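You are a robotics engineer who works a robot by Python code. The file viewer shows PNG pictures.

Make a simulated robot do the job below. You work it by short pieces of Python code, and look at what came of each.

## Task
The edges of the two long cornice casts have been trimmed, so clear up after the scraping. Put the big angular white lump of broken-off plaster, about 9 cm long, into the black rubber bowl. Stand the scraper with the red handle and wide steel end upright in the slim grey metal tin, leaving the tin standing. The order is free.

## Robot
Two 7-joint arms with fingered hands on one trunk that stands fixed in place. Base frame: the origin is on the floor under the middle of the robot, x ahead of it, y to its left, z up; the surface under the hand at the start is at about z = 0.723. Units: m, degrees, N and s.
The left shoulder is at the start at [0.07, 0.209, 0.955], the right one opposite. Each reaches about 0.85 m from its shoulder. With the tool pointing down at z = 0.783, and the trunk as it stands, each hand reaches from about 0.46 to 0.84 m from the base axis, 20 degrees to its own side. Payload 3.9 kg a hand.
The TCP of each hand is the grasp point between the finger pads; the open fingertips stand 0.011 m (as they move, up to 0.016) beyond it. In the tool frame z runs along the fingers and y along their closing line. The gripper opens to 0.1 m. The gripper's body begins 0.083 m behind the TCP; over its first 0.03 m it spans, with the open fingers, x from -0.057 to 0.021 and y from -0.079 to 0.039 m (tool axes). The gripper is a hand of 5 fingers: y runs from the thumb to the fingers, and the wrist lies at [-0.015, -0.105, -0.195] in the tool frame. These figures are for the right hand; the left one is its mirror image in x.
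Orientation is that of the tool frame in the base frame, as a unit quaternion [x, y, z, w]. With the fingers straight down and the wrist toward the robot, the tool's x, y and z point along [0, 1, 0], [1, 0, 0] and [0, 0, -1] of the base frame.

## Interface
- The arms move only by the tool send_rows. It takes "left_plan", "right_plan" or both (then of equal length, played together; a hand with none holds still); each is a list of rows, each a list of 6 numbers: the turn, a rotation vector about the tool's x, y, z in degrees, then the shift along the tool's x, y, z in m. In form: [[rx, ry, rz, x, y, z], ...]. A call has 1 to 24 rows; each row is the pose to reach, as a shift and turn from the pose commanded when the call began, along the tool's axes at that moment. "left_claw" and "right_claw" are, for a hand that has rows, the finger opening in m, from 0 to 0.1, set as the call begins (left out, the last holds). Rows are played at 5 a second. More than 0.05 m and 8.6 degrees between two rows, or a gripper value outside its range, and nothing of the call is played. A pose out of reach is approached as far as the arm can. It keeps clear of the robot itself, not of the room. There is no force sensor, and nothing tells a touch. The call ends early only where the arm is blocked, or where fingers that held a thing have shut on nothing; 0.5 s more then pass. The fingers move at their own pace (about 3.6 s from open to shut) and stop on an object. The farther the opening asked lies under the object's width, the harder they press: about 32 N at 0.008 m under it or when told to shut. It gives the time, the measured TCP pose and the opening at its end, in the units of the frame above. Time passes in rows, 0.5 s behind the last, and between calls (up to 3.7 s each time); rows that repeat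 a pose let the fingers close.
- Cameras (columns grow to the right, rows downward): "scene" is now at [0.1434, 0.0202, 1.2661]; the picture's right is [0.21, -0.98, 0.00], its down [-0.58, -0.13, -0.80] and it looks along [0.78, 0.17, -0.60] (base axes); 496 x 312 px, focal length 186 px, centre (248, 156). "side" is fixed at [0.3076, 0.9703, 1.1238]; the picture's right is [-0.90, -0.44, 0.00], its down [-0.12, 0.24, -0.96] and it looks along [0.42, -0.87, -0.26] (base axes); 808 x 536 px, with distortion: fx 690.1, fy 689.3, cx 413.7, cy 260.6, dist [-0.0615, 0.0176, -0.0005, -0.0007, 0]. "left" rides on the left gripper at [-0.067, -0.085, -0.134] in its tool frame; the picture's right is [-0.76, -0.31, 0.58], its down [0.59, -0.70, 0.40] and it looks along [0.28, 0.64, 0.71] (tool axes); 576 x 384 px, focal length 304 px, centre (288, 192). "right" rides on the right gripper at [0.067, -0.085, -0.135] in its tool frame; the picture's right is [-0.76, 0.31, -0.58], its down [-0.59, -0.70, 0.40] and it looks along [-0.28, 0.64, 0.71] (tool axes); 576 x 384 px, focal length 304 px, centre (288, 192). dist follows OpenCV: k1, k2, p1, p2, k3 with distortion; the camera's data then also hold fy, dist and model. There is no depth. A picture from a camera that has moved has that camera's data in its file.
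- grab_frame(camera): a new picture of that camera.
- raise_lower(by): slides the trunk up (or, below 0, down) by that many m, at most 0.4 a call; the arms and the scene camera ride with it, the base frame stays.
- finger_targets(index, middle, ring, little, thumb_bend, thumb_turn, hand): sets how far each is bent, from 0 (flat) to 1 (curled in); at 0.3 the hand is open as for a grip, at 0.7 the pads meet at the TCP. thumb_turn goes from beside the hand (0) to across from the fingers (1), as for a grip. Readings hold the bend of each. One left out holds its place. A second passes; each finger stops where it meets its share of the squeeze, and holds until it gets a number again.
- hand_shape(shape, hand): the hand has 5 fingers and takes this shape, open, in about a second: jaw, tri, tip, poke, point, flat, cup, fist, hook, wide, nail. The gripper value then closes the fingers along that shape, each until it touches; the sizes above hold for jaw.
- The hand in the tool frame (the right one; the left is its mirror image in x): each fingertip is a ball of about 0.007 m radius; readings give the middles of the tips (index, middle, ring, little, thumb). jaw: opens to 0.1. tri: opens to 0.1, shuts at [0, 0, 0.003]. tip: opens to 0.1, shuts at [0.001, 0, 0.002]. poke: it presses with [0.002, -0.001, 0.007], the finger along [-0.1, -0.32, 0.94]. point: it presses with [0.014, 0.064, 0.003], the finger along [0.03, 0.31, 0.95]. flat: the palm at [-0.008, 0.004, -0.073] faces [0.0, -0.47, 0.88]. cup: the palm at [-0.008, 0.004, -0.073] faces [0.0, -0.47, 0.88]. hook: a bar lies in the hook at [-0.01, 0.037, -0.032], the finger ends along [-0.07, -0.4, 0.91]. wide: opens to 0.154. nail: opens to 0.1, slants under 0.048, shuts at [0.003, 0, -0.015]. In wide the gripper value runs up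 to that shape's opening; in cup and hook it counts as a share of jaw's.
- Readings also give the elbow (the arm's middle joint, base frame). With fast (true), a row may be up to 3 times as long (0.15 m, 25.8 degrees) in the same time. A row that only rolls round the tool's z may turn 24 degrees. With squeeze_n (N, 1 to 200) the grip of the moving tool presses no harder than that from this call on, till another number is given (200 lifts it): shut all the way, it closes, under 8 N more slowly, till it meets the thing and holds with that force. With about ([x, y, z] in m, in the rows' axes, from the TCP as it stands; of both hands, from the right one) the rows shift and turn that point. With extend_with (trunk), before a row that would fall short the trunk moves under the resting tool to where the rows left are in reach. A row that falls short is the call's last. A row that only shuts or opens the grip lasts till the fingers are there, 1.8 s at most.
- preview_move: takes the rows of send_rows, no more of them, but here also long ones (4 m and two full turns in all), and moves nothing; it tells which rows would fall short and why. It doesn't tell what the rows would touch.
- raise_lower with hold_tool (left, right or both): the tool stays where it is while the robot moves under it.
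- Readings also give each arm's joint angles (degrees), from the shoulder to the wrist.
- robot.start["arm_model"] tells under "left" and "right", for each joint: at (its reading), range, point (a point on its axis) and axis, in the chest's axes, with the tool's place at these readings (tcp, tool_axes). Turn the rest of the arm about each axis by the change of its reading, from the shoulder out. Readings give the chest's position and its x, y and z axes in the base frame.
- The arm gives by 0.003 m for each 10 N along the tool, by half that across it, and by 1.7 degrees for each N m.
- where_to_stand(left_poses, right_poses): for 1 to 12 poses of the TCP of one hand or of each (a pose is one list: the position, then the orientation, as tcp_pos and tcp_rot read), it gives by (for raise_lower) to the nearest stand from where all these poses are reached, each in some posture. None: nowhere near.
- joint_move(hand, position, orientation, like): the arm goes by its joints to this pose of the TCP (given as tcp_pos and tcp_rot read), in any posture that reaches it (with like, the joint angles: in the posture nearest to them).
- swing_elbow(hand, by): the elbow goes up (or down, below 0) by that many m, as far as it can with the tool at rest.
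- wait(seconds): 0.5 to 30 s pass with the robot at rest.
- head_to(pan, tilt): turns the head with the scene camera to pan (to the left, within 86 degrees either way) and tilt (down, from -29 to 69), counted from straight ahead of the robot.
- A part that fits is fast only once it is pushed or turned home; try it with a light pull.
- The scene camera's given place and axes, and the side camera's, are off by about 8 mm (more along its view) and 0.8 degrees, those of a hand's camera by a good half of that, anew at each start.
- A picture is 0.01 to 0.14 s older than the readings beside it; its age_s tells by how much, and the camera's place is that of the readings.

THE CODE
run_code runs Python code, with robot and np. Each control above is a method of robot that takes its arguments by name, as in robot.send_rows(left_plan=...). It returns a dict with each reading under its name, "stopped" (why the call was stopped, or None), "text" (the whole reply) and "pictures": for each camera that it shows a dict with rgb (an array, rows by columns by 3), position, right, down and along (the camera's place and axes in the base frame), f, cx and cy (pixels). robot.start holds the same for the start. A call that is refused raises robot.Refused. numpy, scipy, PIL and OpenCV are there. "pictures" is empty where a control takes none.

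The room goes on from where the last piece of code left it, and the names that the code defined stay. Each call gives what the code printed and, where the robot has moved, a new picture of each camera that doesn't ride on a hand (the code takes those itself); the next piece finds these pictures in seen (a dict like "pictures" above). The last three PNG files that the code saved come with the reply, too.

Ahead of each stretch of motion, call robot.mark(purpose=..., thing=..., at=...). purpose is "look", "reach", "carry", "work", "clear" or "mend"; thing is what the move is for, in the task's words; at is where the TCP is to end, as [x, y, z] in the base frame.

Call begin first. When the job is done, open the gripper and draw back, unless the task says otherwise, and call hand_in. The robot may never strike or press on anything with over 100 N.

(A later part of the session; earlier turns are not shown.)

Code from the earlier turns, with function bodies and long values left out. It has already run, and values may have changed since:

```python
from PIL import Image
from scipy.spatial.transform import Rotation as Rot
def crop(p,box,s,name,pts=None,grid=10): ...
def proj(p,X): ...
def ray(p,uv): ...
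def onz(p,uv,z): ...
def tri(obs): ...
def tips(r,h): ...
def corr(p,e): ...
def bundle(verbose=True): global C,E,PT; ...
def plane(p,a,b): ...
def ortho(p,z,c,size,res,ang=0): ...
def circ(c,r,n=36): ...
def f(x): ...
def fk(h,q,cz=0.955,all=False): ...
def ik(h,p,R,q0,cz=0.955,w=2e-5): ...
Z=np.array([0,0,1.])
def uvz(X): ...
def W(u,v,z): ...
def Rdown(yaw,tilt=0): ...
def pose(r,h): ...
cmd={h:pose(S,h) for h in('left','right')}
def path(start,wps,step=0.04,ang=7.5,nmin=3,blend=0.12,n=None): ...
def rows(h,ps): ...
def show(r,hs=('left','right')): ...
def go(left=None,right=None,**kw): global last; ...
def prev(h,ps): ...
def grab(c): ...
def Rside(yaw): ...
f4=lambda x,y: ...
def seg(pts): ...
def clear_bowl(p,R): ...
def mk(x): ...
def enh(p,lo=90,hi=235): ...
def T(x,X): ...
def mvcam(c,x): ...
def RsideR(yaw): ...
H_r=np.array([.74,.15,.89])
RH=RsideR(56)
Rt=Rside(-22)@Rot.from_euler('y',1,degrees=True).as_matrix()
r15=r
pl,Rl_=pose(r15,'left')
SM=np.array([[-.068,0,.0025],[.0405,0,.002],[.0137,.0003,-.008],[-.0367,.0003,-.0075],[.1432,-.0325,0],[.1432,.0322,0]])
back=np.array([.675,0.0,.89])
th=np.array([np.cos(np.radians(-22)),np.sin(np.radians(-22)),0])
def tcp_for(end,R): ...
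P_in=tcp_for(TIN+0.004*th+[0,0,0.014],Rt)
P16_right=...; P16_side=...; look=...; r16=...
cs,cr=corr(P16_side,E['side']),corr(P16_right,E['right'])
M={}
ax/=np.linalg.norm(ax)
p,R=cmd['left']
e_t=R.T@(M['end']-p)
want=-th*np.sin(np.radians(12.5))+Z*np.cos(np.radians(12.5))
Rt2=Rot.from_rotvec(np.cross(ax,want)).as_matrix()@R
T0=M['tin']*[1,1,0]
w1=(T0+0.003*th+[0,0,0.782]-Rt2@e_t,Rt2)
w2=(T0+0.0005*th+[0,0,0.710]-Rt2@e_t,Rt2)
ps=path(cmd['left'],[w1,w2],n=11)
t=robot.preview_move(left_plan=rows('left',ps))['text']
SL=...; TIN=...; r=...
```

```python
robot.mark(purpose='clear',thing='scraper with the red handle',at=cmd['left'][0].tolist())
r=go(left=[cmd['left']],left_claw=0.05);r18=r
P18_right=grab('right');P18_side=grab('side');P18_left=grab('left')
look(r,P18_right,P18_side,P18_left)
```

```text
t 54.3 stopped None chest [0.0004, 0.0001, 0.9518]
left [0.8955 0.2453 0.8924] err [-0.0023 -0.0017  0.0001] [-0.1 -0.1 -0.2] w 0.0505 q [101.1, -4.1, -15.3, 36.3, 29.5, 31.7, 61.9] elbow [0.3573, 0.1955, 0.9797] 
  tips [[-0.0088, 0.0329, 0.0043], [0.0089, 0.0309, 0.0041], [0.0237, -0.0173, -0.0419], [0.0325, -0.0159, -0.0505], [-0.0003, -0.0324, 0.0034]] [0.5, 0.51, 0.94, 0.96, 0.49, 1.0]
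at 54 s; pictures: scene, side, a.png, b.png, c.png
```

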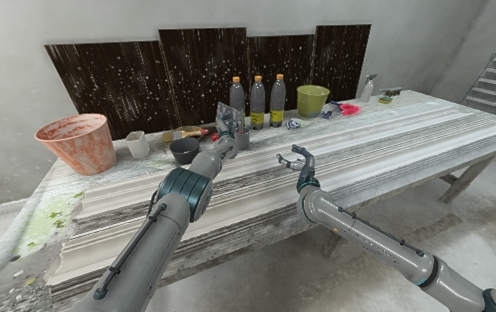

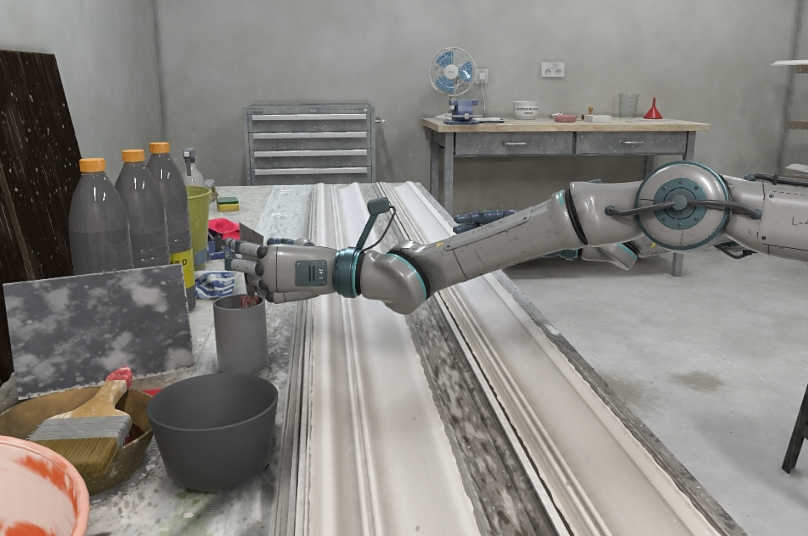

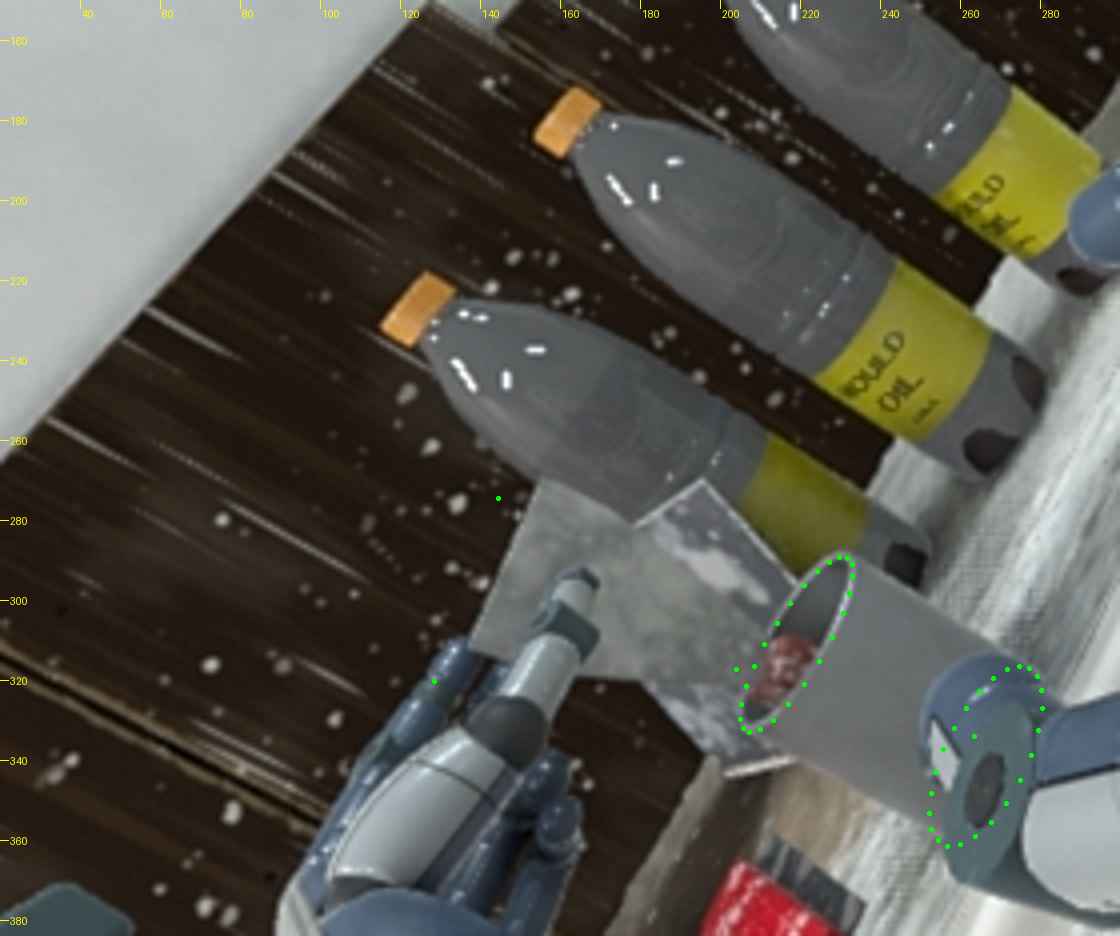

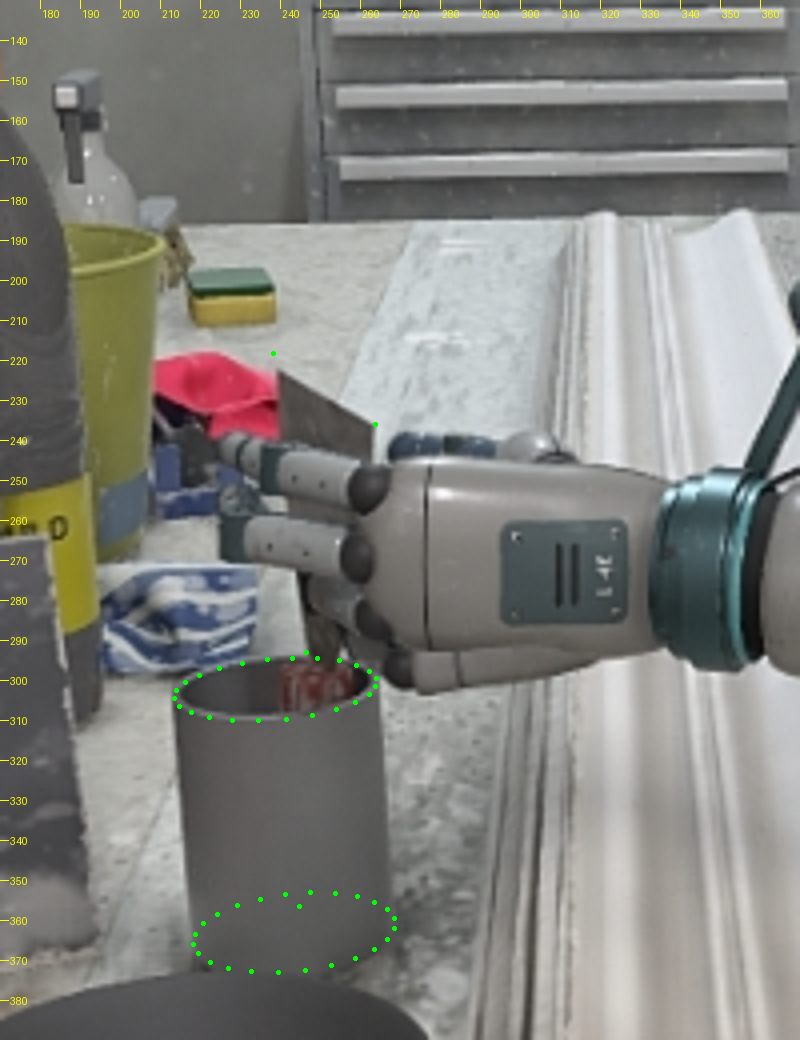

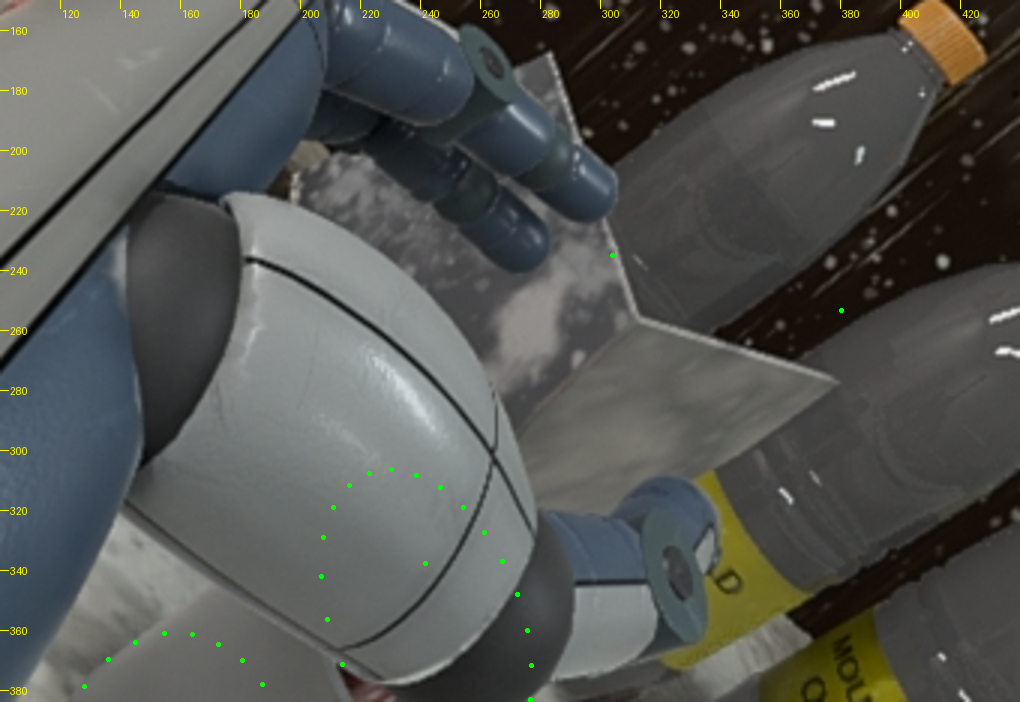

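```python
p,R=cmd['left']
endp=np.array([0.72,0.33,0.97])
robot.mark(purpose='clear',thing='scraper with the red handle',at=endp.tolist())
first=[(p-0.005*th-0.002*R[:,1],R),(p-0.016*th-0.004*R[:,1],R)]
r=go(left=first+path(first[-1],[(p-0.07*th-0.004*R[:,1]+[0,0,0.005],R),(endp,Rside(-22))],step=0.03),left_claw=0.1);r19=r
P19_right=grab('right');P19_side=grab('side');P19_left=grab('left');P19_scene=grab('scene')
crop(P19_right,(110,250,290,384),6,'a.png')
crop(P19_side,(190,200,300,390),6,'b.png')
Image.fromarray(np.vstack([P0_scene['rgb'][60:240,20:350],P19_scene['rgb'][60:240,20:350]])).resize((1155,1260),Image.BICUBIC).save('c.png')
```

```text
t 56.9 stopped None chest [0.0003, 0.0001, 0.9518]
left [0.7183 0.3306 0.9703] err [-0.0017  0.0006  0.0003] [ 0.2  0.1 -0.3] w 0.0996 q [143.2, -7.1, -20.8, 102.3, -11.7, 52.7, 92.1] elbow [0.263, 0.1839, 1.1675] 
  tips [[-0.009, 0.0551, -0.0005], [0.0094, 0.0567, 0.0042], [0.0243, -0.0172, -0.0408], [0.033, -0.0164, -0.049], [0.0002, -0.0577, 0.0034]] [0.3, 0.3, 0.94, 0.96, 0.28, 0.98]
at 57 s; pictures: scene, side, a.png, b.png, c.png
```

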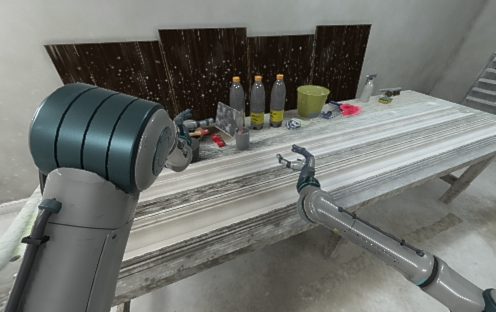

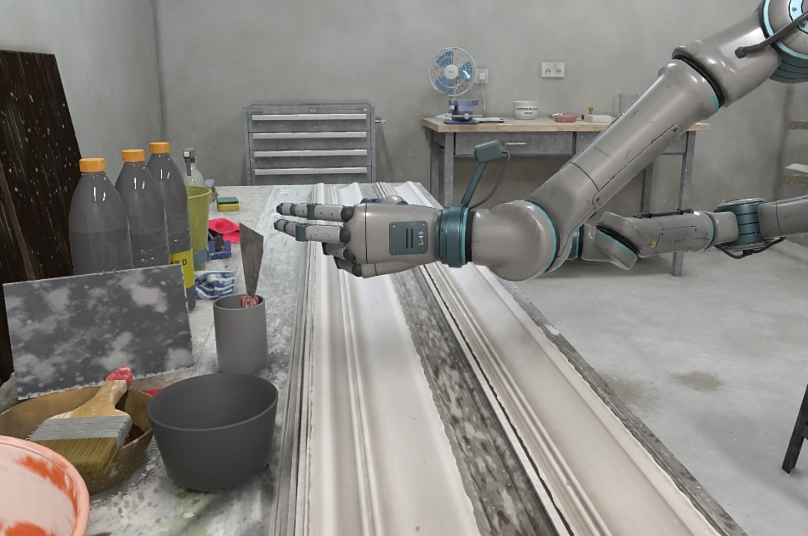

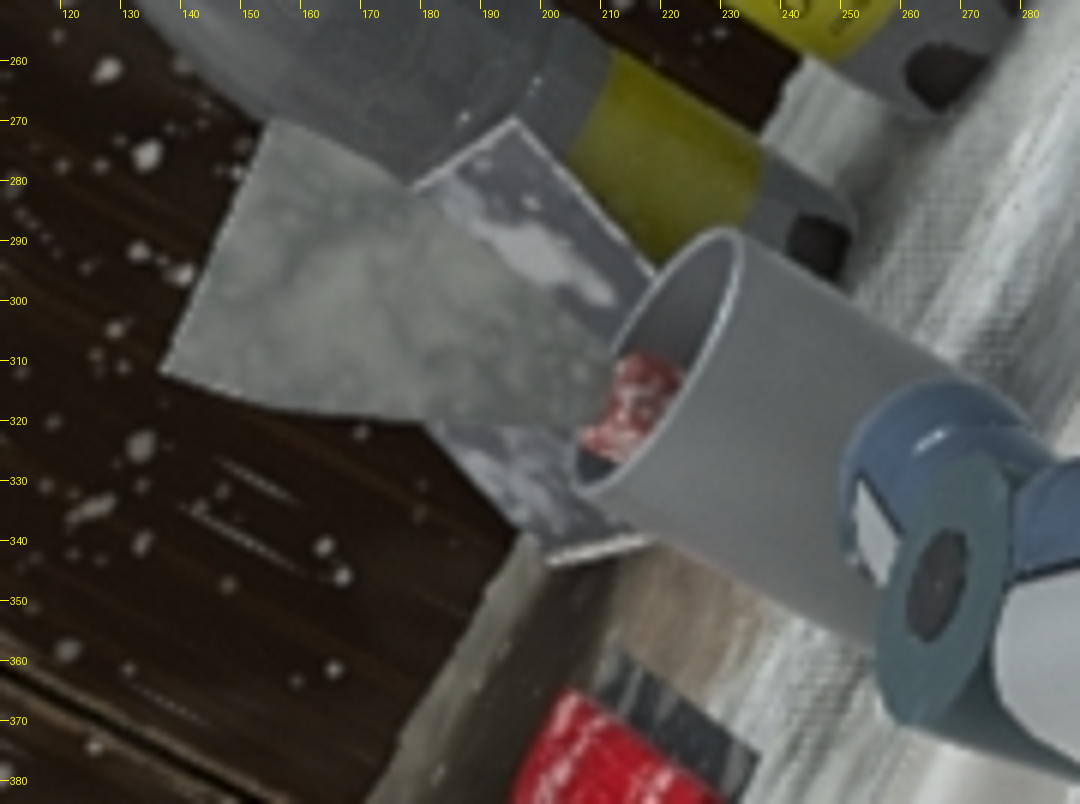

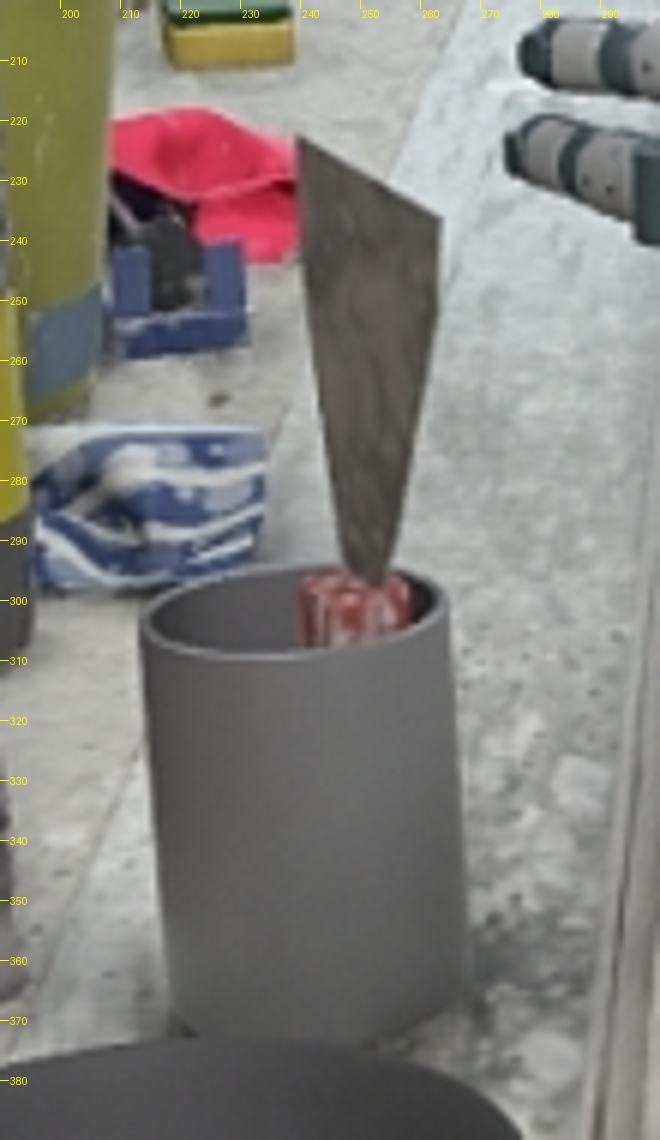

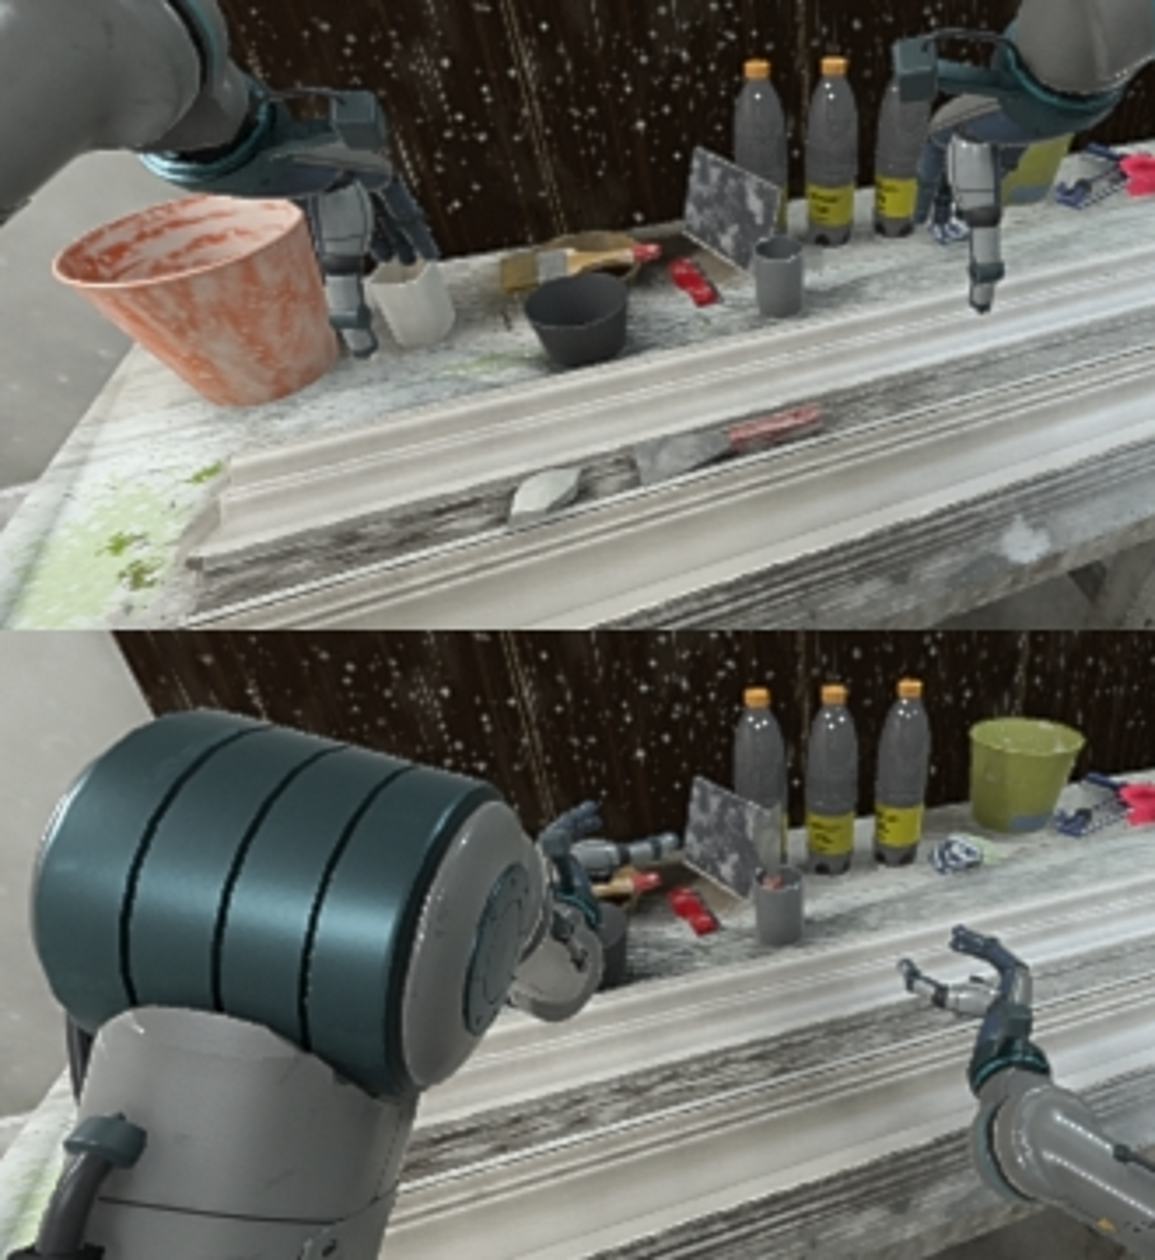

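```python
cs,cr=corr(P19_side,E['side']),corr(P19_right,E['right'])
F={k:tri([(cs,np.array(a)),(cr,np.array(b))])[0] for k,(a,b) in dict(neck=((250.7,297.5),(210.5,316)),far=((239.5,222.3),(155,269.3)),near=((263.5,236.2),(136.7,312))).items()}
a=(F['far']+F['near'])/2-F['neck'];a/=np.linalg.norm(a)
print(F,'lean',np.degrees(np.arccos(a[2])),'handle end',F['neck']-0.109*a)
crop(grab('side'),(130,200,300,500),4,'a.png')
```

```text
{'neck': array([0.9255, 0.2262, 0.8106]), 'far': array([0.943 , 0.218 , 0.9171]), 'near': array([0.882 , 0.2427, 0.9077])} lean 7.636155686195373 handle end [0.9393 0.2218 0.7025]
at 57 s; pictures: a.png
```

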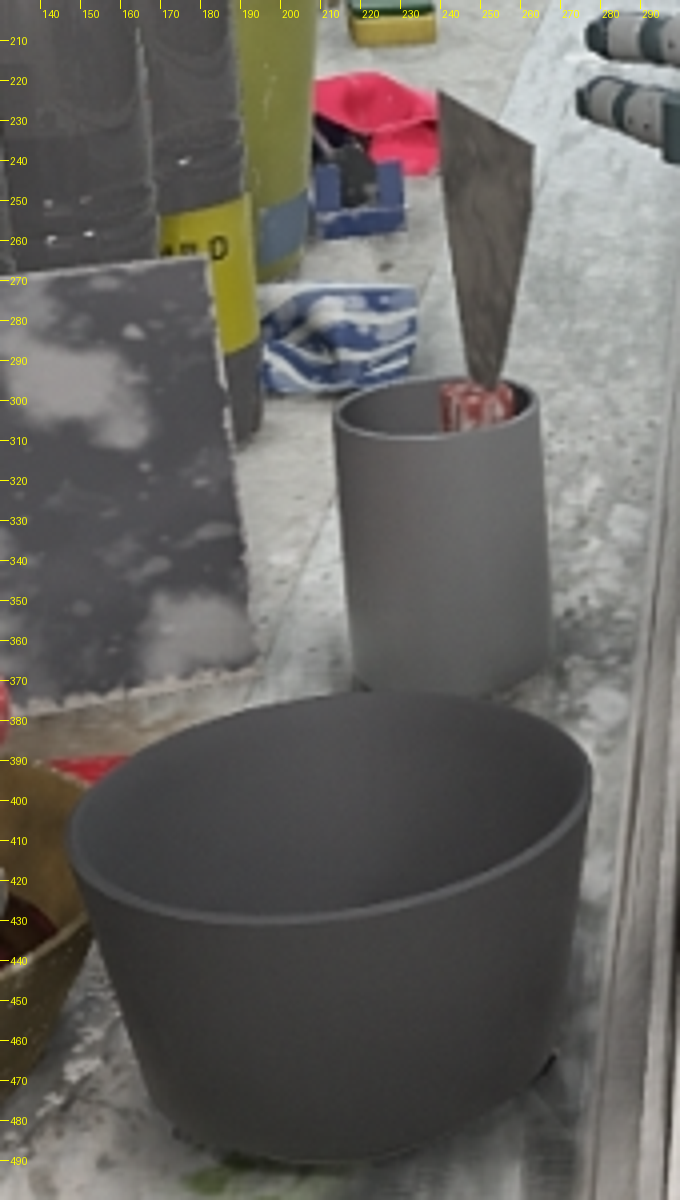

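Request:
hand_in()

```text
Handed in.
```

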